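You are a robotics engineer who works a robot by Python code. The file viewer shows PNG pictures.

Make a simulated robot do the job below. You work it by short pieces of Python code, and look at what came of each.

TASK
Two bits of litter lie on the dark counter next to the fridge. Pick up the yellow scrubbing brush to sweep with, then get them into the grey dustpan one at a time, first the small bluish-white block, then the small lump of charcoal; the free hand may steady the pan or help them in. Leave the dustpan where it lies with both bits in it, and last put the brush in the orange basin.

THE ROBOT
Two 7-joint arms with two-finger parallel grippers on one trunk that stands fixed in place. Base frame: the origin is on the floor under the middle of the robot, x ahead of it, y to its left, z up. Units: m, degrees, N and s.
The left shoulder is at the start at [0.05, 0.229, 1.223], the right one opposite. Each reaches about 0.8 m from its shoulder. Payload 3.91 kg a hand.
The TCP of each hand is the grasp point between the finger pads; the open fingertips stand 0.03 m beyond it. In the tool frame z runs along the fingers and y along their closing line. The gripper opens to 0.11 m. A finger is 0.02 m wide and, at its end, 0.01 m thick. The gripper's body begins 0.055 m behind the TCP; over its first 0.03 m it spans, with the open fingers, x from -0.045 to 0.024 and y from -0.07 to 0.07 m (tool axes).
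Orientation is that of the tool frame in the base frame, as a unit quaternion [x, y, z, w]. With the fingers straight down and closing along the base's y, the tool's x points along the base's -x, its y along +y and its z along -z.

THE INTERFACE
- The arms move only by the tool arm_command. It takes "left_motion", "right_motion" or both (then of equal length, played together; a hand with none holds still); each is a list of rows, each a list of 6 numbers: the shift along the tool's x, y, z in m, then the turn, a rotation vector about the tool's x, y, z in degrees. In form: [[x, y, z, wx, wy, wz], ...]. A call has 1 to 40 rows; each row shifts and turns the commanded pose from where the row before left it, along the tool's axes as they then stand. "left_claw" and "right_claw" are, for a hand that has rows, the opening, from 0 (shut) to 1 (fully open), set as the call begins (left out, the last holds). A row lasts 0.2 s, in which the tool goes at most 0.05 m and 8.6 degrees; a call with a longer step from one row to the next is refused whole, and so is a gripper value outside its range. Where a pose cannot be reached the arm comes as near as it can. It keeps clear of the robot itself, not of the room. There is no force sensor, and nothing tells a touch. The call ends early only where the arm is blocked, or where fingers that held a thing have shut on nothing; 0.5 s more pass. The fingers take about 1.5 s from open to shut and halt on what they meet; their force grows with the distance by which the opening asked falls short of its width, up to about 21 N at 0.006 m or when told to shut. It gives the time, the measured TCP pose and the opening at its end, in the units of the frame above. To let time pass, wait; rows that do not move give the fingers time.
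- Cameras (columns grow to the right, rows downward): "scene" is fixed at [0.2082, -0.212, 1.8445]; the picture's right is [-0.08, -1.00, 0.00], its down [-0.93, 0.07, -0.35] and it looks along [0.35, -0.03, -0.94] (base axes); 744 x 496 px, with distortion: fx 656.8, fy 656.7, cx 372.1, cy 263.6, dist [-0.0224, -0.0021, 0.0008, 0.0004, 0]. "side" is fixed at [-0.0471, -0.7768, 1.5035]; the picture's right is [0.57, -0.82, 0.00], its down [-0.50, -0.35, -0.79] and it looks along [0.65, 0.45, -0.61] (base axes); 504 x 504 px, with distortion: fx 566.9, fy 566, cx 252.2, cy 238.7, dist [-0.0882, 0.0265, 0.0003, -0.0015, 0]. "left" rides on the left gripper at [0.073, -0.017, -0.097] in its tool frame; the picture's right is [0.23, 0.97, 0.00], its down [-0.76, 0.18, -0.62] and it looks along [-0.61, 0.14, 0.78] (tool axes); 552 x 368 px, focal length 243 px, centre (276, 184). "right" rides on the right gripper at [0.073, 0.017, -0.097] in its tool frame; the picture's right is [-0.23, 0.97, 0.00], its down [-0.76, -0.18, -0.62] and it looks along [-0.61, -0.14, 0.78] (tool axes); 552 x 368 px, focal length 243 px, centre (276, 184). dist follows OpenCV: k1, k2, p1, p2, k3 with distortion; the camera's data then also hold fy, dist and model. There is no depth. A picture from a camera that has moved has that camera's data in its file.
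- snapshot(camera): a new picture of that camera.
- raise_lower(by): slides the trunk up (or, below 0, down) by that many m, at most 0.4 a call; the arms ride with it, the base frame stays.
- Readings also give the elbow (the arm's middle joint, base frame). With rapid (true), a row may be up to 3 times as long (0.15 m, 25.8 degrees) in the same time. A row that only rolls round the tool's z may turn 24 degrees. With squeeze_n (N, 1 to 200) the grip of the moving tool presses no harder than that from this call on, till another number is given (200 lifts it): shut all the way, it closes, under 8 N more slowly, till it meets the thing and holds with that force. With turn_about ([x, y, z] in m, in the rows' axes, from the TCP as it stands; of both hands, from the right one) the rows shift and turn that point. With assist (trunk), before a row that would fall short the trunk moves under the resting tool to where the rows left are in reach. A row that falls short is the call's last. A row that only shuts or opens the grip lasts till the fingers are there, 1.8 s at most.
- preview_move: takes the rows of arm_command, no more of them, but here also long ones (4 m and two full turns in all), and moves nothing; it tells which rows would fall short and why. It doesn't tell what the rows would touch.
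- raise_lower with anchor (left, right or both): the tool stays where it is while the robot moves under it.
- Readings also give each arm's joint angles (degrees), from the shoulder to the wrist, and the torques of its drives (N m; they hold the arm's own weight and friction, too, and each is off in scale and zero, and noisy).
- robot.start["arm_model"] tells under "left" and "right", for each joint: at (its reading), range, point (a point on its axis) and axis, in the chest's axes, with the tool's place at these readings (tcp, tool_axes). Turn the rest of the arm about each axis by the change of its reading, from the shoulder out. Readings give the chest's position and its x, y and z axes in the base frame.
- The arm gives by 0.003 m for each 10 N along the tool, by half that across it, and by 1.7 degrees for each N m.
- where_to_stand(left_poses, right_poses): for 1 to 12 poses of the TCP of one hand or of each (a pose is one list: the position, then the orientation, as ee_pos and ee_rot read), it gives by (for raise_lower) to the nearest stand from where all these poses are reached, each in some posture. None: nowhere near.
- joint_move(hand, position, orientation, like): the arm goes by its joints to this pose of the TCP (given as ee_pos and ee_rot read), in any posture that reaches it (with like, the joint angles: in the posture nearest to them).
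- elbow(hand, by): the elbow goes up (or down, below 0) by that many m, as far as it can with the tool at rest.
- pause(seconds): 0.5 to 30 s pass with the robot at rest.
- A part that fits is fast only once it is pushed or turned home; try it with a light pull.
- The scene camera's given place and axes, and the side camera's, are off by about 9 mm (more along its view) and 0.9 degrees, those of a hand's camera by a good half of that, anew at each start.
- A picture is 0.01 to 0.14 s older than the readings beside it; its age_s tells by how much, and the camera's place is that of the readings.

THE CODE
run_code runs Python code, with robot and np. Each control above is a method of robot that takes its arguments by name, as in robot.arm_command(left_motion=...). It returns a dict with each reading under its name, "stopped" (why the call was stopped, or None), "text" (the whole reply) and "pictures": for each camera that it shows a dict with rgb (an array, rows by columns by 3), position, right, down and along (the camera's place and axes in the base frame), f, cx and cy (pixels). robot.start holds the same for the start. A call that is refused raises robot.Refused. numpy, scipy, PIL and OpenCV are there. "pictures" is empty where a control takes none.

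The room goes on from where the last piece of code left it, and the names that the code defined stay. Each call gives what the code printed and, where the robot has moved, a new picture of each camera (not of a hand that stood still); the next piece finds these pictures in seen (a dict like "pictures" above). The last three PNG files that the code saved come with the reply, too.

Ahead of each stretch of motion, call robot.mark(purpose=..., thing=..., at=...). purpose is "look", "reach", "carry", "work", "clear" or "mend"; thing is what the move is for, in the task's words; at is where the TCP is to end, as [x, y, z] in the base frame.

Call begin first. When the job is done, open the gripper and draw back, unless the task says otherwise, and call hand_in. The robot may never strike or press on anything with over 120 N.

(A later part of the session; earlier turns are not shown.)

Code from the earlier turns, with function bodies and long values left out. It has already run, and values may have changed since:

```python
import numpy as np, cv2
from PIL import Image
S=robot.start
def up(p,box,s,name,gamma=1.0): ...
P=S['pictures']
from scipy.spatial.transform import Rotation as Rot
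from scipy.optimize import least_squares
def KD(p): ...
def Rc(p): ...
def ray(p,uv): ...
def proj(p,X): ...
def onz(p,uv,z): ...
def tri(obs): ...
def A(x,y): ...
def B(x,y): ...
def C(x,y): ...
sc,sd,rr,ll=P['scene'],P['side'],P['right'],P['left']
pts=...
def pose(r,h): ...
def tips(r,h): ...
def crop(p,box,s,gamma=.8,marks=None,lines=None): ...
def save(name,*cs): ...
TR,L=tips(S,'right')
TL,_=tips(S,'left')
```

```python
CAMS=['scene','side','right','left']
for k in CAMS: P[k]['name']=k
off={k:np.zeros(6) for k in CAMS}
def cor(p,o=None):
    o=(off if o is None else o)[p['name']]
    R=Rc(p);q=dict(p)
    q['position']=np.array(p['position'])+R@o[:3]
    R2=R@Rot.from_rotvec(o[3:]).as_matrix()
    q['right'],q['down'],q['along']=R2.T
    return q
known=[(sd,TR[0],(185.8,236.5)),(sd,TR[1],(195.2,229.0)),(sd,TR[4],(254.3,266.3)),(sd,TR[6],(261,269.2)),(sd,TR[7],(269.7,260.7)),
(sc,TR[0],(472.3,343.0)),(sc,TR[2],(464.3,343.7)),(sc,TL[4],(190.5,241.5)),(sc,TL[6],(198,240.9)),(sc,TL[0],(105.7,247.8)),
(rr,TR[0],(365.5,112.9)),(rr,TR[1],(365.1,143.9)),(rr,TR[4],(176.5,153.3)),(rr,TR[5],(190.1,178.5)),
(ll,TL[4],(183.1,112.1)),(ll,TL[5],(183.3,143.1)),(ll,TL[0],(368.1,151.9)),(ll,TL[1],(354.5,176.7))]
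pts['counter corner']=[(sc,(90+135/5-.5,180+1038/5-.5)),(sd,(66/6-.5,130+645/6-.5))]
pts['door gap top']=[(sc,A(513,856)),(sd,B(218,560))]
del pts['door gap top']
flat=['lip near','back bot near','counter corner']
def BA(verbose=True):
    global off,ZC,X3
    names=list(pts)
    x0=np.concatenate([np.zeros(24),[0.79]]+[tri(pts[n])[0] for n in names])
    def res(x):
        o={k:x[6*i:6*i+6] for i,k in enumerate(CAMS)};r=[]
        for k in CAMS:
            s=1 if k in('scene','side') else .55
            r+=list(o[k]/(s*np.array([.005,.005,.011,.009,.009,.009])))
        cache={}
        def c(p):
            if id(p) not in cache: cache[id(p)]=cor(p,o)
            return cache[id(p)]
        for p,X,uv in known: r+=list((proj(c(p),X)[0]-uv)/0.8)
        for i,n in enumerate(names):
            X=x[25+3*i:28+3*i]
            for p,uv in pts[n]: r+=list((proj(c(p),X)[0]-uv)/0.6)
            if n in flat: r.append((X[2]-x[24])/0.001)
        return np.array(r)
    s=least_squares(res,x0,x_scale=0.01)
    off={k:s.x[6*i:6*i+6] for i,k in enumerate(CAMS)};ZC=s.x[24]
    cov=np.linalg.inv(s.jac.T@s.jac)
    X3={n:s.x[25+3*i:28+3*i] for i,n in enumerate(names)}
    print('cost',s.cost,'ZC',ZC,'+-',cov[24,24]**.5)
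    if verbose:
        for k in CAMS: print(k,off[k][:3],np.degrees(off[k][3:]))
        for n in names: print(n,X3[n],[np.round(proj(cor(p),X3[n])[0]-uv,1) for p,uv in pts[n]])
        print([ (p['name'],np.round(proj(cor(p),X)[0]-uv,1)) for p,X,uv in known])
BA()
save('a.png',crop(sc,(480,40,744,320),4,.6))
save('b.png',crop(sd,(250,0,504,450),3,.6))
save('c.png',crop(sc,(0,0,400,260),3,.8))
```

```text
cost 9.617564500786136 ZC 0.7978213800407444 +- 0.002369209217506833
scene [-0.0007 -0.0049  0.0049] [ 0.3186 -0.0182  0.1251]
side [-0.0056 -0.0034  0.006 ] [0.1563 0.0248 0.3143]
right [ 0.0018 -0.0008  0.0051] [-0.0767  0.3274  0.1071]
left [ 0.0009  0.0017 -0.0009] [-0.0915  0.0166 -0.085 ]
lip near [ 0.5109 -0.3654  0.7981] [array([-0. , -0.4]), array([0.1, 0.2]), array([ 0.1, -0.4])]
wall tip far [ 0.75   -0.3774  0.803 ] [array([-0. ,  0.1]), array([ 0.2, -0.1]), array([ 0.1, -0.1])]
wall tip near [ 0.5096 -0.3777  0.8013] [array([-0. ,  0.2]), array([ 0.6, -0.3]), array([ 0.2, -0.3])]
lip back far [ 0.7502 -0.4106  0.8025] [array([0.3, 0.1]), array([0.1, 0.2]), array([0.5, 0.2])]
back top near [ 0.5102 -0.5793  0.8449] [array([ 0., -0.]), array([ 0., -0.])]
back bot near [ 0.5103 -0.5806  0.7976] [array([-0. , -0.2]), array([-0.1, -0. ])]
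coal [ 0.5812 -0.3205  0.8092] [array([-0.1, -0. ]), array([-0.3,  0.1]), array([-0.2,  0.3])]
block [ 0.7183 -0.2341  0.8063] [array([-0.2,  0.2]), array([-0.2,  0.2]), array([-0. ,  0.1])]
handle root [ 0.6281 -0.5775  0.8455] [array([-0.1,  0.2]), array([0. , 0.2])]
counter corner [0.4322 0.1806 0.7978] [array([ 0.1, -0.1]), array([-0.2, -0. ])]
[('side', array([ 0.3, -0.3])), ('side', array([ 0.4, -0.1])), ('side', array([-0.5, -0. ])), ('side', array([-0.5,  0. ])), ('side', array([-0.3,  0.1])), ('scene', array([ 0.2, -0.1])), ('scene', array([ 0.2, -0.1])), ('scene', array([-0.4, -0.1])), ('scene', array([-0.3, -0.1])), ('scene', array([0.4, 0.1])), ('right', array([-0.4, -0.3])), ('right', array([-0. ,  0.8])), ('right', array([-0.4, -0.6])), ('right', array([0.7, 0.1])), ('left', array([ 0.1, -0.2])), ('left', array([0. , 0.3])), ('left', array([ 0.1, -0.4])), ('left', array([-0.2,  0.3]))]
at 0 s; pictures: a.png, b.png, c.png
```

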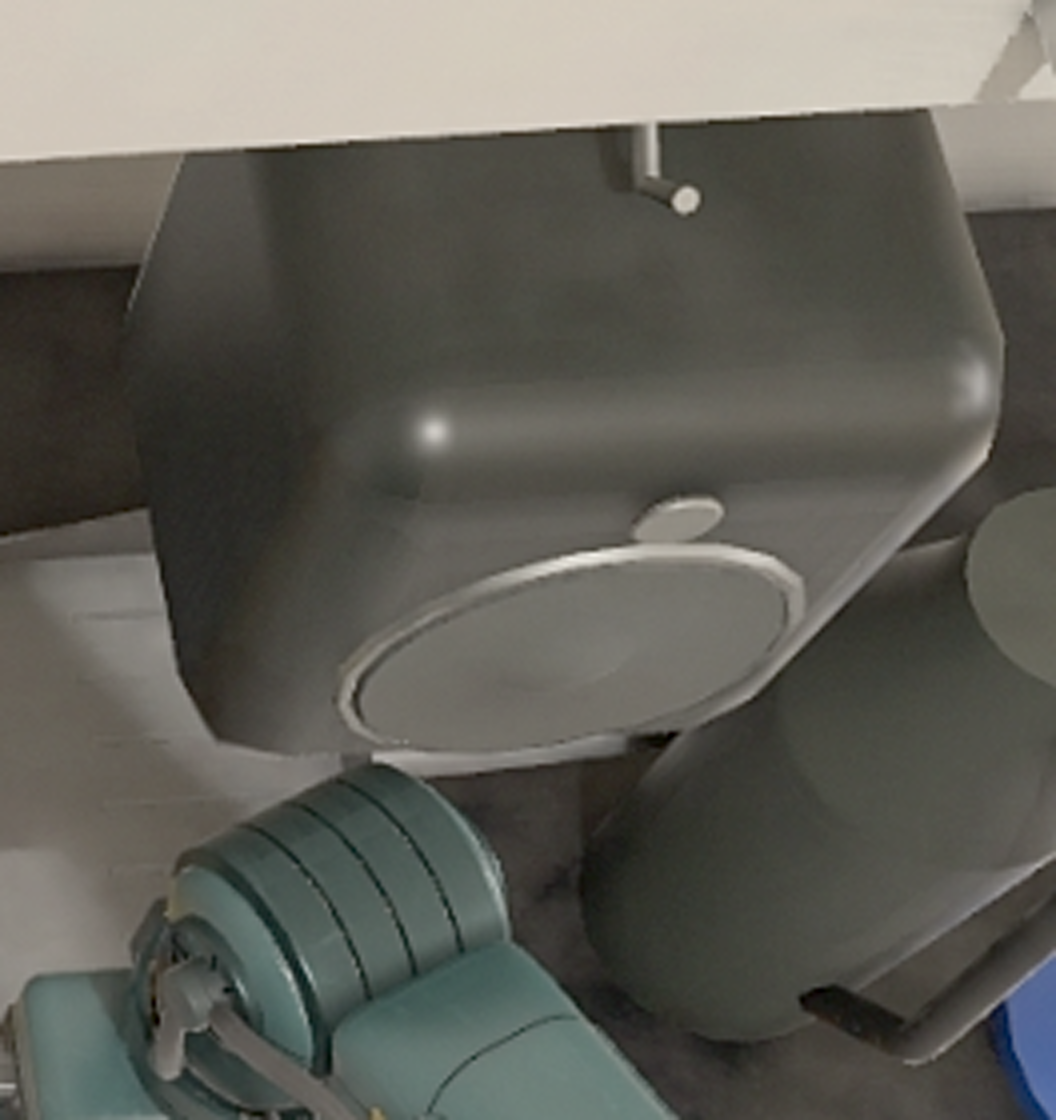

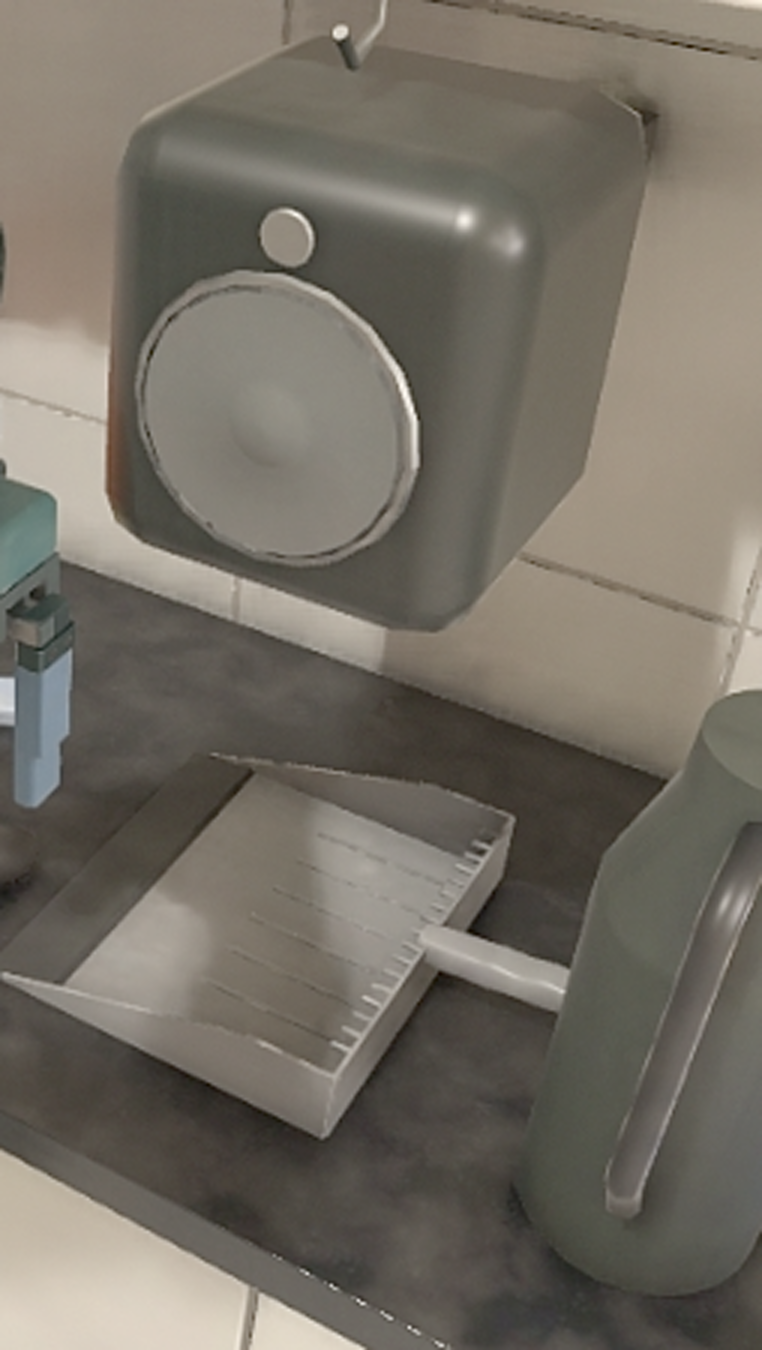

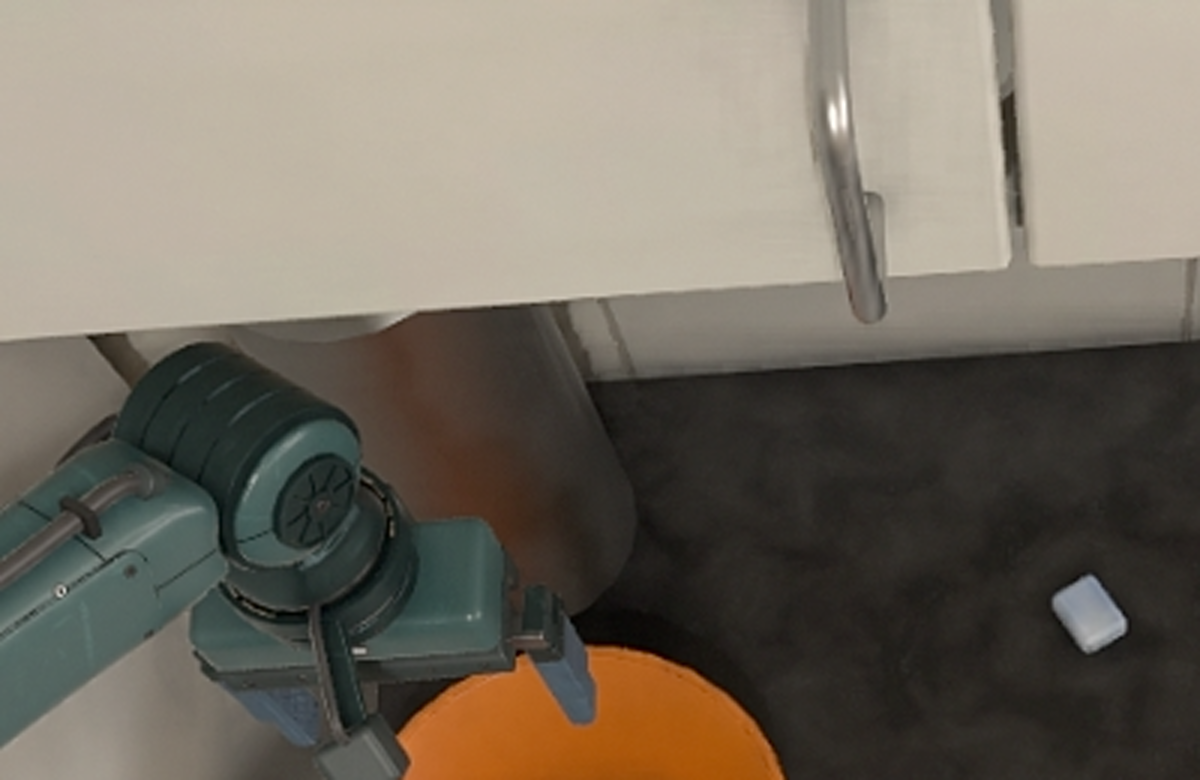

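```python
c_sc,c_sd,c_rr,c_ll=[cor(p) for p in(sc,sd,rr,ll)]
def px(x0,y0,s): return lambda x,y:(x0+x/s-.5,y0+y/s-.5)
a=px(480,40,4);b=px(250,0,3)
print('hook',tri([(c_sc,a(685,199)),(c_sd,b(340,33))]))
print('tweeter',tri([(c_sc,a(679,521)),(c_sd,b(286,238))]))
print('woofer',tri([(c_sc,a(572,652)),(c_sd,b(274,418))]))
def onx(p,uv,x,i=0):
    o,d=ray(p,uv); return o+d*(x-o[i])/d[i]
print('wall',onz(c_sc,(300,120),ZC),onz(c_sd,b(400,682),ZC))
print('jug base',[onz(c_sc,a(*u),ZC) for u in[(582,880),(600,960),(660,1020),(740,1042)]],[onz(c_sd,b(*u),ZC) for u in[(522,1180),(560,1260),(660,1297),(750,1255)]])
# basin rim circle
a2=px(90,180,5);b2=px(0,130,6);c2=px(0,0,3)
rim=[(c_sc,a2(*u)) for u in[(117,570),(170,760),(460,890),(720,815),(875,490),(800,285),(580,176),(300,240)]]+[(c_ll,c2(*u)) for u in[(452,90),(500,270),(650,420),(810,468),(1000,400),(1110,230),(1138,90)]]+[(c_sd,b2(*u)) for u in[(520,550),(740,497),(860,410),(907,320)]]
def fitc(obs,x0):
    s=least_squares(lambda x:[np.linalg.norm(onz(p,uv,x[2])[:2]-x[:2])-x[3] for p,uv in obs],x0);return s.x,np.abs(s.fun).max()
print('rim',fitc(rim,[.55,.05,.9,.11]))
bot=[(c_sc,a2(*u)) for u in[(357,630),(420,775),(560,824),(720,760),(790,600),(720,460),(590,415),(430,480)]]+[(c_ll,c2(*u)) for u in[(645,110),(690,235),(800,292),(920,232),(964,110)]]
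print('bottom',fitc(bot,[.55,.05,.8,.07]))
save('a.png',crop(sc,(245,270,365,335),11,.8))
save('b.png',crop(sd,(110,210,200,290),11,.8))
save('c.png',crop(rr,(405,65,552,150),9,.8))
```

```text
hook (array([ 0.5613, -0.4997,  1.3278]), [array([-0.7,  0.7]), array([ 0.6, -0.5])])
tweeter (array([ 0.5086, -0.5101,  1.2665]), [array([-0.7,  0.9]), array([ 0.8, -0.6])])
woofer (array([ 0.5099, -0.5109,  1.1914]), [array([-0.2,  0.2]), array([ 0.2, -0.1])])
wall [ 0.9042 -0.1313  0.7978] [ 0.903  -0.445   0.7978]
jug base [array([ 0.5822, -0.6733,  0.7978]), array([ 0.5459, -0.6731,  0.7978]), array([ 0.5176, -0.6925,  0.7978]), array([ 0.5054, -0.7238,  0.7978])] [array([ 0.5415, -0.677 ,  0.7978]), array([ 0.5062, -0.7107,  0.7978]), array([ 0.5128, -0.759 ,  0.7978]), array([ 0.5608, -0.7889,  0.7978])]
rim (array([0.5601, 0.0406, 0.9009, 0.115 ]), np.float64(0.003063069283968489))
bottom (array([0.5594, 0.0398, 0.8062, 0.0708]), np.float64(0.001480571301031755))
at 0 s; pictures: a.png, b.png, c.png
```

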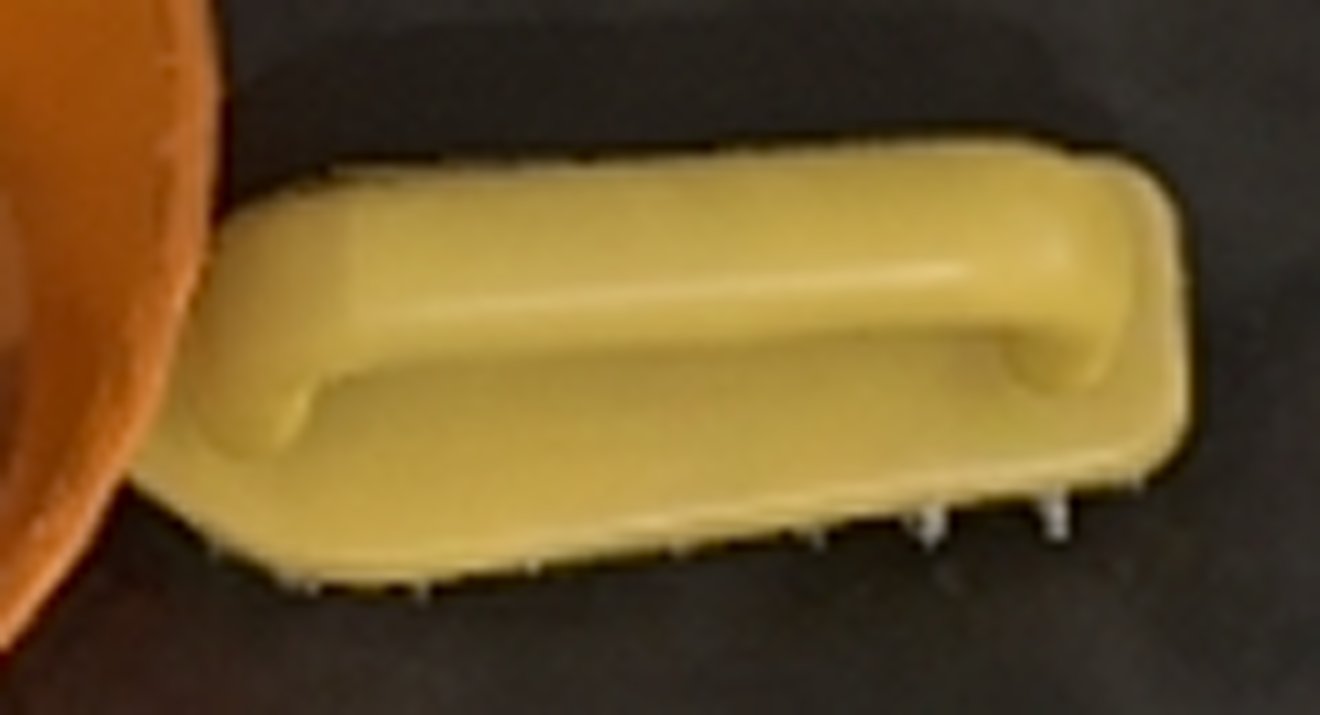

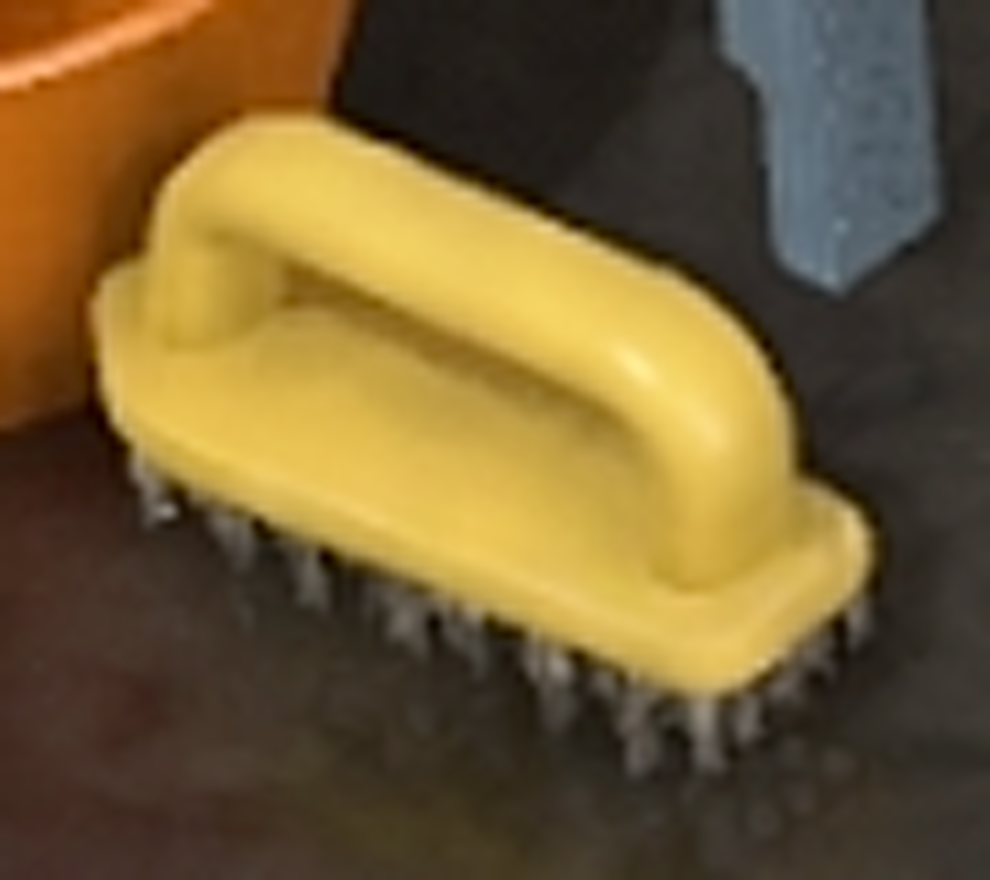

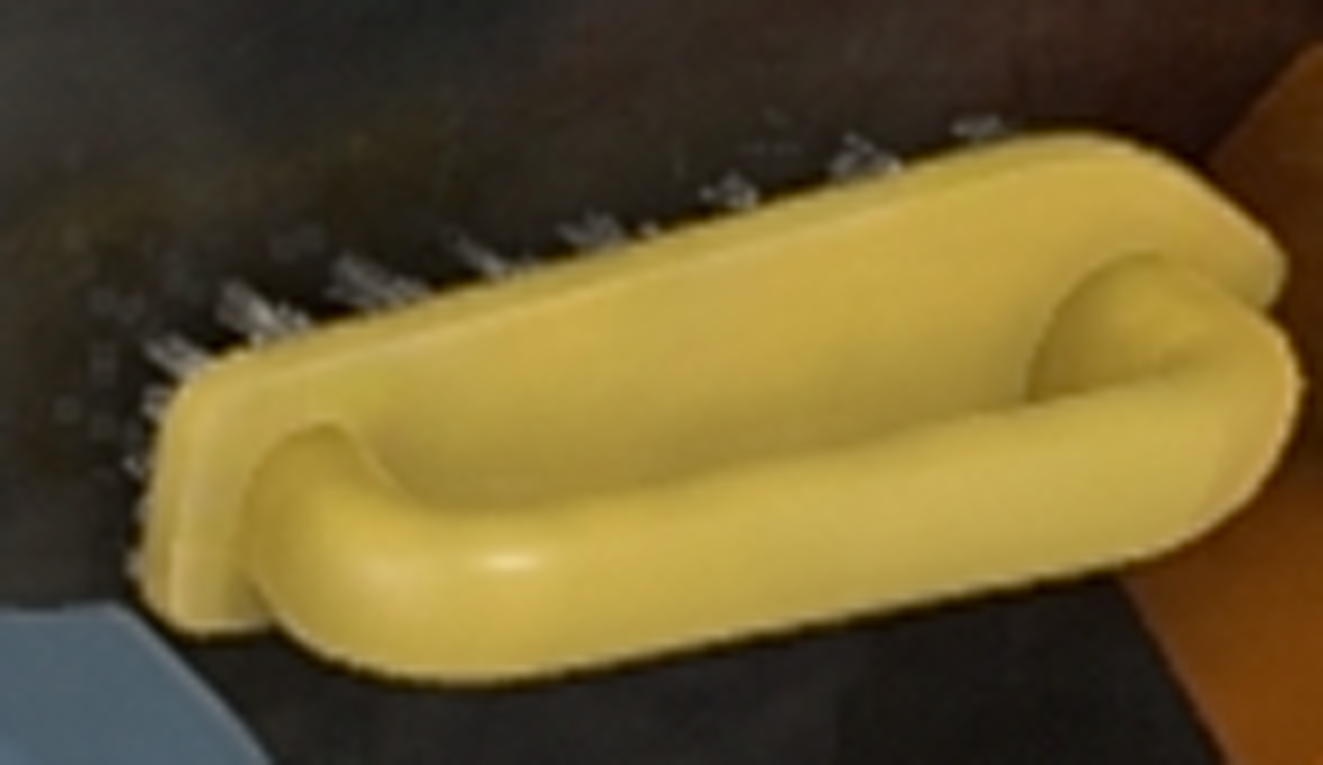

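```python
a=px(245,270,11);b=px(110,210,11);c=px(405,65,9)
# handle as elliptical cylinder: silhouette tangent rays
sil=[(c_sc,a(500,347)),(c_sc,a(700,338)),(c_sc,a(900,322)),(c_sc,a(700,150)),(c_sc,a(900,137)),
(c_sd,b(400,155)),(c_sd,b(600,248)),(c_sd,b(340,275)),(c_sd,b(560,378)),
(c_rr,c(650,492)),(c_rr,c(950,422)),(c_rr,c(650,662)),(c_rr,c(1000,585))]
def f(x):
    x0,z0,yaw,ra,rb=x
    u=np.array([np.cos(yaw),np.sin(yaw),0]);c0=np.array([x0,-0.14,z0]);r=[]
    for p,uv in sil:
        o,d=ray(p,uv)
        o2=np.array([(o-c0)@u,(o-c0)[2]]);d2=np.array([d@u,d[2]]);n=np.array([-d2[1],d2[0]])/np.linalg.norm(d2)
        r.append(abs(o2@n)-np.hypot(ra*n[0],rb*n[1]))
    return r
s=least_squares(f,[.54,.86,0,.012,.008]);print(s.x,np.degrees(s.x[2]),s.fun)
print('post foot near R',tri([(c_sc,a(1060,390)),(c_sd,b(675,585)),(c_rr,c(315,425))]))
print('post foot near L',tri([(c_sc,a(250,460)),(c_sd,b(170,343)),(c_rr,c(1150,255))]))
for z in (.825,):
  print([onz(c_sc,a(*u),z) for u in [(130,470),(320,585),(700,545),(1130,478),(1190,400),(1178,220),(1110,155),(350,172)]])
  print([onz(c_rr,c(*u),z) for u in [(1285,270),(1080,130)]])
print('bristle',tri([(c_sc,a(1057,540)),(c_sd,b(635,775)),(c_rr,c(225,290))]))
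print('bristle',tri([(c_sc,a(930,548)),(c_sd,b(555,725)),(c_rr,c(340,260))]))
def boxl(lo,hi):
    import itertools
    V=list(itertools.product(*zip(lo,hi)));return [np.linspace(u,v,6) for u in V for v in V if sum(np.array(u)!=np.array(v))==1 and u<v]
spk=boxl((.51,-.595,1.11),(.68,-.425,1.31))
save('a.png',crop(c_sc,(400,0,744,350),2,.6,lines=spk),crop(c_sd,(250,0,504,350),2,.6,lines=spk))
A4=px(230,160,4)
print('block',[onz(c_sc,A4(*u),.807) for u in [(481,160),(535,122),(586,195),(530,233)]])
print('coal',[onz(c_sc,A4(*u),.809) for u in [(714,465),(780,398),(813,440),(750,513)]])
save('b.png',crop(sc,(340,185,390,225),10,.8),crop(sd,(230,215,270,255),10,.8),crop(ll,(50,90,100,130),10,.8))
save('c.png',crop(sc,(395,255,445,295),10,.5),crop(sd,(225,265,270,305),10,.5),crop(rr,(320,130,365,170),10,.5))
```

```text
[0.5431 0.8706 0.0042 0.0135 0.0088] 0.23888065697383848 [-0.0008  0.0002  0.0002  0.0001 -0.0003  0.0002 -0.0004 -0.0003  0.
 -0.0004  0.0009  0.0009 -0.0005]
post foot near R (array([ 0.5282, -0.1855,  0.8343]), [array([-0. ,  0.2]), array([-0.2,  0.2]), array([-0.2,  0.6])])
post foot near L (array([ 0.5271, -0.068 ,  0.8359]), [array([ 0.1, -0.1]), array([-0.5, -0.1]), array([-0.7,  0.4])])
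[array([ 0.5302, -0.0487,  0.825 ]), array([ 0.5106, -0.076 ,  0.825 ]), array([ 0.5122, -0.1315,  0.825 ]), array([ 0.5173, -0.1947,  0.825 ]), array([ 0.5285, -0.2043,  0.825 ]), array([ 0.5565, -0.2044,  0.825 ]), array([ 0.5674, -0.195 ,  0.825 ]), array([ 0.5738, -0.0821,  0.825 ])]
[array([ 0.5403, -0.035 ,  0.825 ]), array([ 0.5094, -0.0751,  0.825 ])]
bristle (array([ 0.5171, -0.1831,  0.7989]), [array([ 0.2, -0.5]), array([0.2, 0.1]), array([ 0.6, -0.7])])
bristle (array([ 0.517 , -0.1645,  0.7998]), [array([ 0.4, -0.4]), array([0. , 0.6]), array([ 1.1, -0.1])])
block [array([ 0.7284, -0.2124,  0.807 ]), array([ 0.745 , -0.2374,  0.807 ]), array([ 0.7078, -0.2568,  0.807 ]), array([ 0.6916, -0.2312,  0.807 ])]
coal [array([ 0.5785, -0.2998,  0.809 ]), array([ 0.6061, -0.3305,  0.809 ]), array([ 0.5862, -0.3423,  0.809 ]), array([ 0.5562, -0.3126,  0.809 ])]
at 0 s; pictures: a.png, b.png, c.png
```

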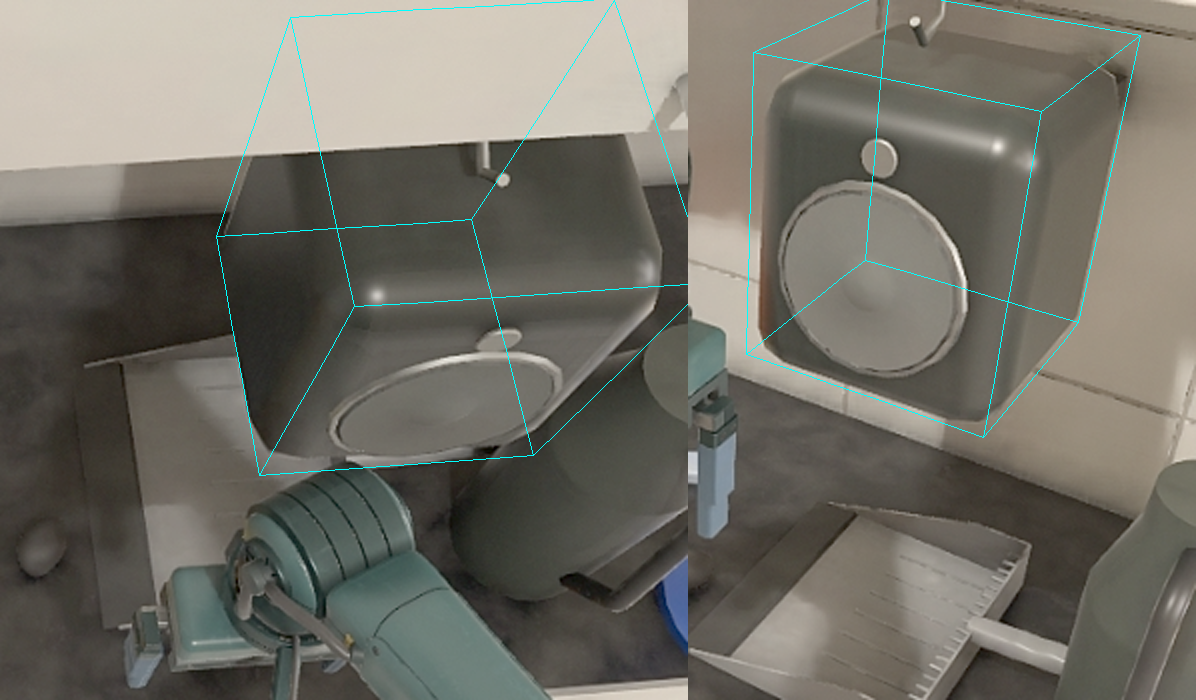

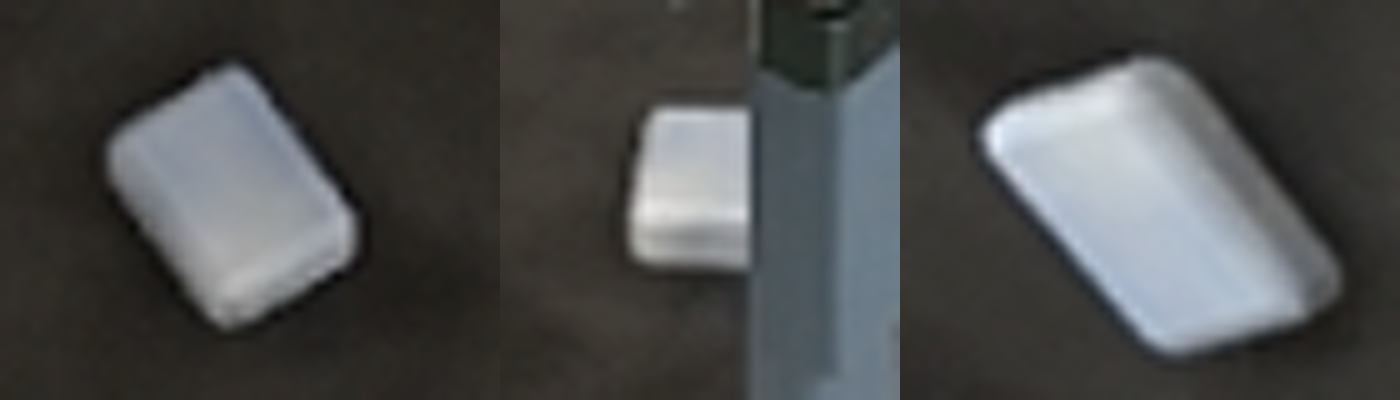

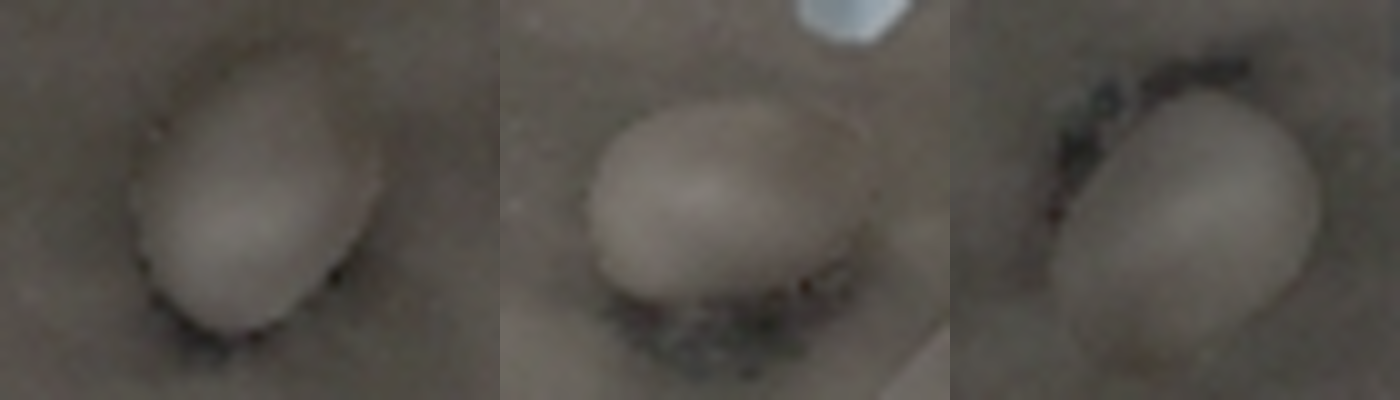

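```python
print('fridge floor line',onz(c_sc,(181,412),0),onz(c_sc,(180,490),0))
for z in(1.3,1.33,1.36,1.4): print('cab edge',z,onz(c_sc,(372,88),z),onz(c_sc,(20,111),z),'handle',onz(c_sc,(289,106),z))
print('left cam wall corner',[onx(c_ll,c2(*u),0.903) for u in[(985,455),(1050,655)]])
AM=S['arm_model']
def fk(h,q,chest):
    m=AM[h];T=np.eye(4);ptsj=[]
    for i in range(7):
        p=np.array(m['point'][i]);ax=np.array(m['axis'][i]);ax=ax/np.linalg.norm(ax)
        ptsj.append(T[:3,:3]@p+T[:3,3])
        R=Rot.from_rotvec(ax*np.radians(q[i]-m['at'][i])).as_matrix()
        M=np.eye(4);M[:3,:3]=R;M[:3,3]=p-R@p;T=T@M
    return T[:3,:3]@m['tcp']+T[:3,3]+chest,Rot.from_matrix(T[:3,:3]@np.array(m['tool_axes']).T),np.array(ptsj)+chest
for e in(2,10,20,30,40,60):
    q=list(AM['right']['at']);q[3]=e;_,_,J=fk('right',q,np.zeros(3));print(e,np.linalg.norm(J[5]-J[1]))
R0=Rot.from_quat([0,1,0,0])
def ori(yaw,tilt): return Rot.from_euler('z',yaw,degrees=True)*Rot.from_euler('y',-tilt,degrees=True)*R0
print(ori(90,40).as_matrix())
def PQ(p,R): return list(map(float,p))+list(map(float,R.as_quat()))
for t in(30,35,40,45):
    poses=[PQ((.543,-.126,.874),ori(90,t)),PQ((.755,-.19,.877),ori(-20,t)),PQ((.70,-.33,.877),ori(10,t)),PQ((.65,-.43,.88),ori(0,t)),PQ((.57,-.25,.877),ori(10,t)),PQ((.56,.04,.885),ori(60,t)),PQ((.56,.04,1.0),ori(60,t))]
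    r=robot.where_to_stand(right_poses=poses);print(t,r['text'])
def rowsfrom(p0,Ra,path):
    rows=[]
    for p,R in path:
        rows.append(list(map(float,np.r_[Ra.inv().apply(np.array(p)-p0),np.degrees((Ra.inv()*R).as_rotvec())])));p0,Ra=np.array(p),R
    return rows
p0,Ra=pose(S,'right')
r=robot.preview_move(right_motion=rowsfrom(p0,Ra,[((.543,-.17,.95),ori(90,40)),((.543,-.126,.874),ori(90,40))]));print(r)
```

```text
fridge floor line [0.5149 0.2975 0.    ] [0.309  0.2961 0.    ]
cab edge 1.3 [ 0.6035 -0.2421  1.3   ] [0.606  0.1029 1.3   ] handle [ 0.5892 -0.16    1.3   ]
cab edge 1.33 [ 0.5819 -0.2404  1.33  ] [0.5843 0.0854 1.33  ] handle [ 0.5685 -0.1629  1.33  ]
cab edge 1.36 [ 0.5604 -0.2388  1.36  ] [0.5626 0.068  1.36  ] handle [ 0.5477 -0.1657  1.36  ]
cab edge 1.4 [ 0.5317 -0.2365  1.4   ] [0.5337 0.0448 1.4   ] handle [ 0.52   -0.1696  1.4   ]
left cam wall corner [array([0.903 , 0.3252, 0.4176]), array([0.903 , 0.3261, 0.7457])]
2 0.6105785388522447
10 0.6111408008447047
20 0.6076588248031424
30 0.5995534731361543
40 0.5868864851539973
60 0.5482875937684356
[[-0.     -1.      0.    ]
 [-0.766   0.      0.6428]
 [-0.6428 -0.     -0.766 ]]
30 by: None
35 by: None
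40 by: None
45 by: None
{'stopped': None, 'text': 'right hand would fall short: row 1, 2 (row 1: joint 1, 7 at its end (1 is at the shoulder); short by 0.213 m and 70.0 degrees; another posture of the arm reaches the last pose; with assist the robot looks for a place from which the rows are in reach)', 'right hand would fall short': 'row 1, 2 (row 1: joint 1, 7 at its end (1 is at the shoulder); short by 0.213 m and 70.0 degrees; another posture of the arm reaches the last pose; with assist the robot looks for a place from which the rows are in reach)', 'pictures': {}}
at 0 s; pictures: scene, side
```

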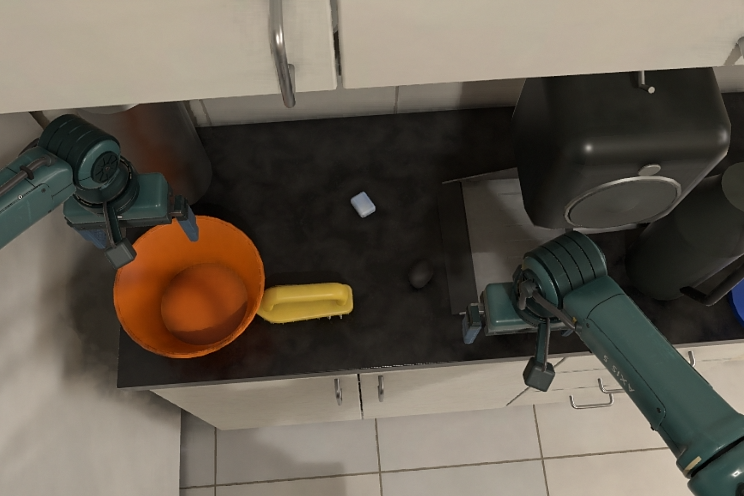

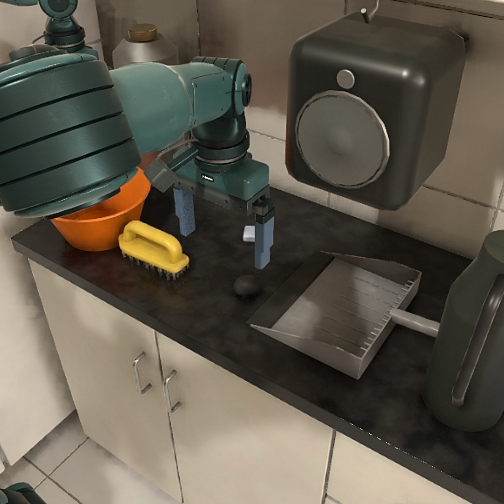

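```python
def o2(yaw,tilt): return ori(yaw,tilt)*Rot.from_euler('z',180,degrees=True)
for t in(35,40,45,50,55):
    poses=[PQ((.543,-.126,.874),o2(90,t)),PQ((.755,-.19,.877),o2(-20,t)),PQ((.73,-.17,.877),o2(-10,t)),PQ((.70,-.33,.877),o2(10,t)),PQ((.65,-.43,.88),o2(0,t)),PQ((.57,-.25,.877),o2(10,t)),PQ((.56,.04,.885),o2(40,t)),PQ((.56,.04,1.0),o2(40,t))]
    print(t,[robot.where_to_stand(right_poses=[q])['by'] for q in poses],robot.where_to_stand(right_poses=poses)['text'])
for t in (35,45):
    r=robot.preview_move(right_motion=rowsfrom(p0,Ra,[((.543,-.17,.95),o2(90,t)),((.543,-.126,.874),o2(90,t))]));print(r)
```

```text
35 [-0.2, None, -0.2, -0.2, -0.2, 0.0, -0.1, 0.0] by: None
40 [-0.2, None, -0.2, -0.2, -0.2, 0.0, -0.1, 0.0] by: None
45 [-0.2, None, -0.2, -0.2, -0.2, 0.0, 0.0, 0.0] by: None
50 [-0.2, -0.2, -0.2, -0.2, -0.2, 0.0, 0.0, 0.0] by: -0.2
55 [-0.2, -0.2, -0.2, -0.2, -0.2, 0.0, 0.0, 0.0] by: -0.2
{'stopped': None, 'text': 'right hand would fall short: row 1, 2 (row 1: joint 1, 2 at its end (1 is at the shoulder); short by 0.056 m and 18.0 degrees; another posture of the arm reaches the last pose; with assist the robot looks for a place from which the rows are in reach)', 'right hand would fall short': 'row 1, 2 (row 1: joint 1, 2 at its end (1 is at the shoulder); short by 0.056 m and 18.0 degrees; another posture of the arm reaches the last pose; with assist the robot looks for a place from which the rows are in reach)', 'pictures': {}}
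{'stopped': None, 'text': 'right hand would fall short: row 1, 2 (row 1: joint 1, 2 at its end (1 is at the shoulder); short by 0.067 m and 21.0 degrees; another posture of the arm reaches the last pose; with assist the robot looks for a place from which the rows are in reach)', 'right hand would fall short': 'row 1, 2 (row 1: joint 1, 2 at its end (1 is at the shoulder); short by 0.067 m and 21.0 degrees; another posture of the arm reaches the last pose; with assist the robot looks for a place from which the rows are in reach)', 'pictures': {}}
at 0 s; pictures: scene, side
```

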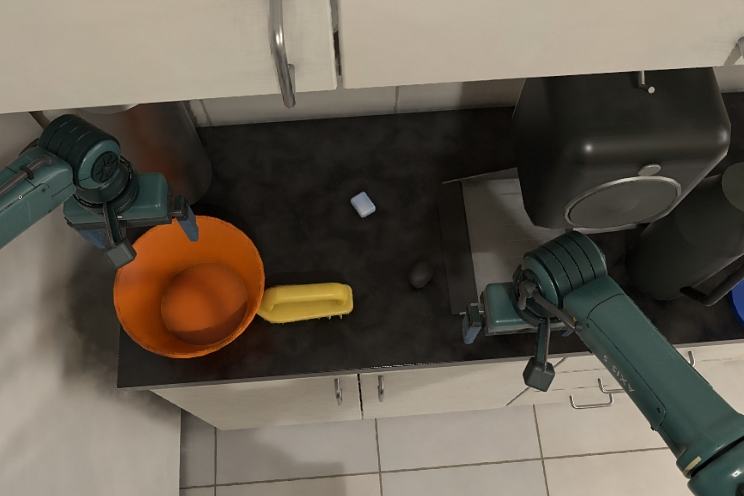

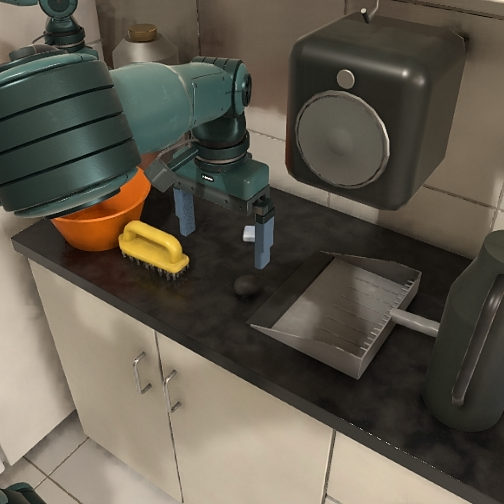

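```python
CH=np.array(S['chest position'])
def ik(h,p,R,q0,w=1e-3,qref=None,chest=None):
    chest=CH if chest is None else chest
    rg=np.array(AM[h]['range']);qref=np.array(q0 if qref is None else qref,float)
    def f(q):
        a,Ra_,_=fk(h,q,chest);return np.r_[a-p,0.3*(Ra_*R.inv()).as_rotvec(),w*np.radians(q-qref)]
    s=least_squares(f,np.clip(q0,rg[:,0]+.1,rg[:,1]-.1),bounds=(rg[:,0],rg[:,1]))
    return s.x,np.linalg.norm(s.fun[:6])
qR0=np.array(S['right_joint angles']);qL0=np.array(S['left_joint angles'])
rng=np.random.default_rng(0);rg=np.array(AM['right']['range'])
TILT=45
G=np.array([.543,-.128,.873]);RG=o2(90,TILT)
PRE=G+np.array([0,-.05,.085])
sols=[]
for i in range(40):
    q,e=ik('right',PRE,RG,rng.uniform(rg[:,0],rg[:,1]))
    if e<2e-3: sols.append(q)
sols.sort(key=lambda q:(np.sign(q[5]),q[2]))
for q in sols:
    tr=[fk('right',qR0+(q-qR0)*t,CH) for t in np.linspace(0,1,21)]
    T=np.array([t[0] for t in tr]);u=(T[-1]-T[0]);u/=np.linalg.norm(u)
    dev=max(np.min(np.linalg.norm(np.linspace(T[0],T[-1],50)-t,axis=1)) for t in T)
    print(np.round(q),'elbow',np.round(tr[-1][2][3],2),'dev',round(dev,2),'min',np.round(T.min(0),2),'max',np.round(T.max(0),2))
a=px(480,40,4);b=px(250,0,3)
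print('jug top',tri([(c_sc,a(968,570)),(c_sd,b(703,735))]),'handle low',tri([(c_sc,a(915,1050)),(c_sd,b(622,1195))]))
```

```text
[ 78.  45. -94.  72. 131. -60. 100.] elbow [ 0.28 -0.43  1.17] dev 0.2 min [ 0.41 -0.5   0.92] max [ 0.6  -0.18  1.13]
[ 65.  44. -73.  72. 117. -67. 105.] elbow [ 0.27 -0.43  1.13] dev 0.22 min [ 0.41 -0.53  0.92] max [ 0.6  -0.18  1.15]
[ 52.  38. -49.  72. 100. -78. 109.] elbow [ 0.26 -0.41  1.08] dev 0.23 min [ 0.41 -0.55  0.92] max [ 0.6  -0.18  1.17]
[  39.   12.   -1.   72.   59. -107.  104.] elbow [ 0.26 -0.3   1.  ] dev 0.28 min [ 0.41 -0.64  0.91] max [ 0.58 -0.18  1.23]
[  39.   11.    0.   72.   57. -108.  103.] elbow [ 0.26 -0.29  1.  ] dev 0.28 min [ 0.41 -0.64  0.91] max [ 0.58 -0.18  1.23]
[  90.  -23.  116.   72.  -69. -100.   39.] elbow [ 0.34 -0.12  1.21] dev 0.6 min [ 0.11 -0.86  0.86] max [ 0.54 -0.18  1.54]
[102. -14. 141.  72. -90. -85.  36.] elbow [ 0.35 -0.17  1.27] dev 0.67 min [-0.03 -0.85  0.82] max [ 0.54 -0.18  1.6 ]
[ 68.  44. -78.  72. -60.  65. -76.] elbow [ 0.27 -0.43  1.14] dev 0.11 min [ 0.39 -0.48  0.93] max [ 0.54 -0.18  1.08]
[ 65.  44. -73.  72. -63.  67. -75.] elbow [ 0.27 -0.43  1.13] dev 0.11 min [ 0.4  -0.48  0.93] max [ 0.54 -0.18  1.08]
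[ 57.  41. -59.  72. -73.  73. -72.] elbow [ 0.26 -0.42  1.1 ] dev 0.12 min [ 0.4  -0.48  0.93] max [ 0.54 -0.18  1.08]
[  42.   25.  -20.   72. -103.   95.  -71.] elbow [ 0.25 -0.35  1.02] dev 0.12 min [ 0.4  -0.49  0.93] max [ 0.54 -0.18  1.08]
[  39.   15.   -4.   72. -118.  105.  -75.] elbow [ 0.26 -0.3   1.  ] dev 0.13 min [ 0.4  -0.5   0.93] max [ 0.54 -0.18  1.08]
[ 105.  -10.  147.   72.   84.   81. -144.] elbow [ 0.35 -0.18  1.28] dev 0.59 min [-0.09 -0.63  0.85] max [ 0.54 -0.18  1.52]
jug top (array([ 0.577 , -0.6957,  1.0751]), [array([-3.8,  4. ]), array([ 4.7, -2.9])]) handle low (array([ 0.4641, -0.7313,  0.9121]), [array([-0.6,  0.7]), array([ 1. , -0.5])])
at 0 s; pictures: none, as the robot has not moved
```

```python
import itertools
def spheres(h,q,w=.11,chest=None):
    p,R,J=fk(h,q,CH if chest is None else chest);L=[]
    for t in np.linspace(0,1,6): L.append(('upper',J[1]+(J[3]-J[1])*t,.06))
    L.append(('elbow',J[3],.072))
    for t in np.linspace(0,1,8): L.append(('fore',J[3]+(J[5]-J[3])*t,.055-.01*t))
    L.append(('wrist',J[5],.052));L.append(('flange',J[6],.045))
    for x,y,z in itertools.product((-.045,.024),(-.07,0,.07),(-.055,-.11)): L.append(('body',p+R.apply([x,y,z]),.003))
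    L.append(('cam',p+R.apply([.08,.018*(1 if h=='right' else -1),-.107]),.026))
    for s in(1,-1):
        for z in(.022,0,-.03): L.append(('finger',p+R.apply([0,s*(w/2+.006),z]),.013))
    return L
def dbox(c,lo,hi): return np.linalg.norm(np.maximum(0,np.maximum(np.array(lo)-c,c-np.array(hi))))
def dcyl(c,x,y,r,z): return np.hypot(max(0,np.hypot(c[0]-x,c[1]-y)-r),max(0,c[2]-z))
OB={'spk':lambda c:dbox(c,(.51,-.595,1.11),(.68,-.425,1.31)),
'jug':lambda c:min(dcyl(c,.56,-.733,.062,1.09),dbox(c,(.45,-.75,.88),(.5,-.715,1.07))),
'rim':lambda c:np.hypot(np.hypot(c[0]-.56,c[1]-.04)-.113,c[2]-.899)-.003,
'cab':lambda c:min(dbox(c,(.56,-1,1.33),(1,.3,2)),dbox(c,(.51,-.185,1.35),(.56,-.155,1.6))),
'fridge':lambda c:.297-c[1],'can':lambda c:dcyl(c,.78,.07,.08,1.16)}
def clear(h,qs,w=.11):
    out={}
    for i,q in enumerate(qs):
        for n,c,r in spheres(h,q,w):
            for k,f in OB.items():
                d=f(c)-r
                if k not in out or d<out[k][0]: out[k]=(round(float(d),3),n,i)
    return out
print(clear('right',[qR0]),clear('left',[qL0]))
for pre,Rp in((PRE,RG),(G+[-.0,-.06,.075],RG),(G+[-.03,-.06,.10],o2(80,40))):
  for q0 in([78,45,-94,72,-49,60,-80],[62,43,-68,72,-66,69,-74],[48,35,-40,72,-88,83,-71]):
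    q,e=ik('right',pre,Rp,q0)
    qs=np.linspace(qR0,q,31);print(np.round(q),clear('right',qs))
q,e=ik('right',PRE,RG,[62,43,-68,72,-66,69,-74])
for qq in np.linspace(qR0,q,11):
    p,R,J=fk('right',qq,CH);print(np.round(p,3),np.round(J[5],3),np.round(J[3],3))
```

```text
{'spk': (0.05, 'wrist', 0), 'jug': (0.217, 'body', 0), 'rim': (0.321, 'finger', 0), 'cab': (0.111, 'wrist', 0), 'fridge': (0.466, 'upper', 0), 'can': (0.436, 'body', 0)} {'spk': (0.407, 'finger', 0), 'jug': (0.653, 'finger', 0), 'rim': (0.144, 'finger', 0), 'cab': (0.008, 'fore', 0), 'fridge': (0.008, 'upper', 0), 'can': (0.079, 'body', 0)}
[ 77.  45. -94.  72. -49.  60. -80.] {'spk': (0.01, 'wrist', 25), 'jug': (0.145, 'wrist', 14), 'rim': (0.088, 'finger', 30), 'cab': (0.111, 'wrist', 0), 'fridge': (0.446, 'finger', 30), 'can': (0.199, 'finger', 30)}
[ 63.  43. -68.  72. -67.  69. -74.] {'spk': (-0.004, 'wrist', 25), 'jug': (0.145, 'wrist', 15), 'rim': (0.088, 'finger', 30), 'cab': (0.111, 'wrist', 0), 'fridge': (0.446, 'finger', 30), 'can': (0.199, 'finger', 30)}
[ 48.  35. -39.  72. -87.  83. -70.] {'spk': (-0.009, 'wrist', 25), 'jug': (0.145, 'wrist', 16), 'rim': (0.088, 'finger', 30), 'cab': (0.111, 'wrist', 0), 'fridge': (0.446, 'finger', 30), 'can': (0.199, 'finger', 30)}
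[ 76.  45. -94.  71. -48.  60. -83.] {'spk': (0.014, 'wrist', 25), 'jug': (0.141, 'wrist', 15), 'rim': (0.093, 'finger', 30), 'cab': (0.111, 'wrist', 0), 'fridge': (0.456, 'finger', 30), 'can': (0.207, 'finger', 30)}
[ 62.  43. -68.  71. -66.  69. -76.] {'spk': (0.002, 'wrist', 26), 'jug': (0.14, 'wrist', 16), 'rim': (0.093, 'finger', 30), 'cab': (0.111, 'wrist', 0), 'fridge': (0.456, 'finger', 30), 'can': (0.207, 'finger', 30)}
[ 47.  35. -39.  71. -87.  83. -73.] {'spk': (-0.005, 'wrist', 26), 'jug': (0.14, 'wrist', 17), 'rim': (0.093, 'finger', 30), 'cab': (0.111, 'wrist', 0), 'fridge': (0.456, 'finger', 30), 'can': (0.207, 'finger', 30)}
[ 83.  54. -99.  90. -59.  50. -60.] {'spk': (0.019, 'wrist', 24), 'jug': (0.176, 'body', 6), 'rim': (0.11, 'finger', 30), 'cab': (0.111, 'wrist', 0), 'fridge': (0.447, 'finger', 30), 'can': (0.234, 'finger', 30)}
[ 63.  52. -70.  90. -75.  61. -54.] {'spk': (0.013, 'wrist', 25), 'jug': (0.174, 'body', 7), 'rim': (0.11, 'finger', 30), 'cab': (0.111, 'wrist', 0), 'fridge': (0.447, 'finger', 30), 'can': (0.234, 'finger', 30)}
[ 43.  43. -38.  90. -92.  78. -52.] {'spk': (0.012, 'wrist', 25), 'jug': (0.173, 'body', 8), 'rim': (0.11, 'finger', 30), 'cab': (0.111, 'wrist', 0), 'fridge': (0.447, 'finger', 30), 'can': (0.234, 'finger', 30)}
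[ 0.41  -0.405  1.076] [ 0.41  -0.405  1.266] [ 0.137 -0.498  1.35 ]
[ 0.403 -0.445  1.071] [ 0.393 -0.462  1.26 ] [ 0.104 -0.517  1.324]
[ 0.397 -0.47   1.053] [ 0.377 -0.506  1.239] [ 0.081 -0.53   1.29 ]
[ 0.397 -0.478  1.027] [ 0.367 -0.535  1.206] [ 0.07  -0.537  1.251]
[ 0.404 -0.469  0.998] [ 0.369 -0.546  1.168] [ 0.072 -0.538  1.211]
[ 0.421 -0.444  0.97 ] [ 0.383 -0.539  1.13 ] [ 0.085 -0.533  1.172]
[ 0.444 -0.404  0.949] [ 0.408 -0.517  1.098] [ 0.11  -0.522  1.14 ]
[ 0.471 -0.354  0.937] [ 0.441 -0.479  1.076] [ 0.144 -0.505  1.117]
[ 0.498 -0.297  0.935] [ 0.477 -0.431  1.068] [ 0.184 -0.484  1.105]
[ 0.523 -0.237  0.943] [ 0.513 -0.374  1.074] [ 0.226 -0.457  1.106]
[ 0.543 -0.178  0.958] [ 0.543 -0.312  1.092] [ 0.266 -0.427  1.119]
at 0 s; pictures: none, as the robot has not moved
```

```python
for pre,Rp in(([.49,-.18,.96],o2(75,42)),([.50,-.17,.955],o2(75,45)),([.48,-.17,.96],o2(80,45)),([.51,-.16,.955],o2(70,45)),([.50,-.16,.95],o2(80,45))):
  for q0 in([78,50,-90,90,-59,55,-60],[62,50,-70,90,-75,61,-54]):
    q,e=ik('right',np.array(pre),Rp,q0)
    qs=np.linspace(qR0,q,31);cl=clear('right',qs);print(pre,np.round(q),cl['spk'],cl['rim'],cl['jug'],min(fk('right',x,CH)[0][2] for x in qs))
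```

```text
[0.49, -0.18, 0.96] [ 76.  58. -94.  98. -67.  44. -51.] (0.045, 'wrist', 24) (0.102, 'finger', 30) (0.181, 'body', 6) 0.9508613898126829
[0.49, -0.18, 0.96] [ 59.  56. -70.  98. -78.  53. -47.] (0.042, 'body', 7) (0.102, 'finger', 30) (0.182, 'body', 7) 0.9499606010903895
[0.5, -0.17, 0.955] [ 74.  56. -92.  95. -64.  42. -55.] (0.043, 'wrist', 24) (0.09, 'finger', 30) (0.18, 'body', 6) 0.9456952159609426
[0.5, -0.17, 0.955] [ 57.  54. -69.  95. -76.  51. -50.] (0.039, 'wrist', 25) (0.09, 'finger', 30) (0.18, 'body', 7) 0.9441652657794798
[0.48, -0.17, 0.96] [ 74.  58. -92.  97. -62.  45. -59.] (0.047, 'wrist', 24) (0.088, 'finger', 30) (0.183, 'body', 6) 0.9521400784414977
[0.48, -0.17, 0.96] [ 57.  56. -69.  97. -74.  54. -54.] (0.043, 'wrist', 25) (0.088, 'finger', 30) (0.183, 'body', 7) 0.9503533472462942
[0.51, -0.16, 0.955] [ 75.  54. -94.  96. -69.  37. -46.] (0.042, 'body', 6) (0.074, 'finger', 30) (0.179, 'body', 6) 0.9430310392213472
[0.51, -0.16, 0.955] [ 58.  53. -70.  96. -81.  48. -42.] (0.039, 'body', 8) (0.074, 'finger', 30) (0.179, 'body', 7) 0.9414550374907824
[0.5, -0.16, 0.95] [ 73.  53. -91.  92. -62.  45. -60.] (0.039, 'wrist', 24) (0.074, 'finger', 30) (0.178, 'body', 6) 0.9403067485989224
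[0.5, -0.16, 0.95] [ 57.  52. -69.  92. -74.  55. -56.] (0.035, 'wrist', 24) (0.074, 'finger', 30) (0.177, 'body', 7) 0.9383782513389225
at 0 s; pictures: none, as the robot has not moved
```

```python
TILT=42
pre=np.array([.50,-.17,.955]);Rp=o2(75,TILT)
q,e=ik('right',pre,Rp,[70,55,-86,95,-68,46,-52]);print(q,clear('right',np.linspace(qR0,q,31)))
robot.mark(purpose='reach',thing='yellow scrubbing brush',at=[.543,-.128,.873])
r=robot.joint_move(hand='right',position=list(map(float,pre)),orientation=list(map(float,Rp.as_quat())),like=list(map(float,q)))
print(r['text']);r1=r
```

```text
[ 71.1369  55.0975 -87.2693  95.3983 -70.9724  45.9927 -49.1228] {'spk': (0.04, 'wrist', 24), 'jug': (0.179, 'body', 6), 'rim': (0.09, 'finger', 30), 'cab': (0.111, 'wrist', 0), 'fridge': (0.424, 'finger', 30), 'can': (0.232, 'finger', 30)}
clock: 3.6
left_ee_pos: [0.5743, 0.0556, 1.079]
left_ee_rot: [-0.001, 1.0, 0.0, 0.0]
left_gripper_width: 0.11
left_joint angles: [117.5, -0.4, -139.8, 58.0, 142.8, -70.6, 35.8]
left_joint torques: [13.02, 2.49, 4.43, -4.04, -0.11, -0.03, 0.05]
left_elbow: [0.3328, 0.2145, 1.3564]
right_ee_pos: [0.4999, -0.169, 0.9544]
right_ee_rot: [0.739, 0.569, 0.286, -0.219]
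right_gripper_width: 0.11
right_joint angles: [69.0, 54.8, -84.6, 95.2, -72.3, 46.9, -49.0]
right_joint torques: [7.71, 2.68, 9.0, 1.7, 0.28, -0.38, 0.07]
right_elbow: [0.2328, -0.4702, 1.1534]
trunk travel left (down, up): [-0.443, 0.06]
chest position: [0.0004, 0.0005, 1.2226]
chest axes: [[1.0, 0.0, -0.0001], [0.0, 1.0, -0.0002], [0.0001, 0.0002, 1.0]]
at 4 s; pictures: scene, right, side
```

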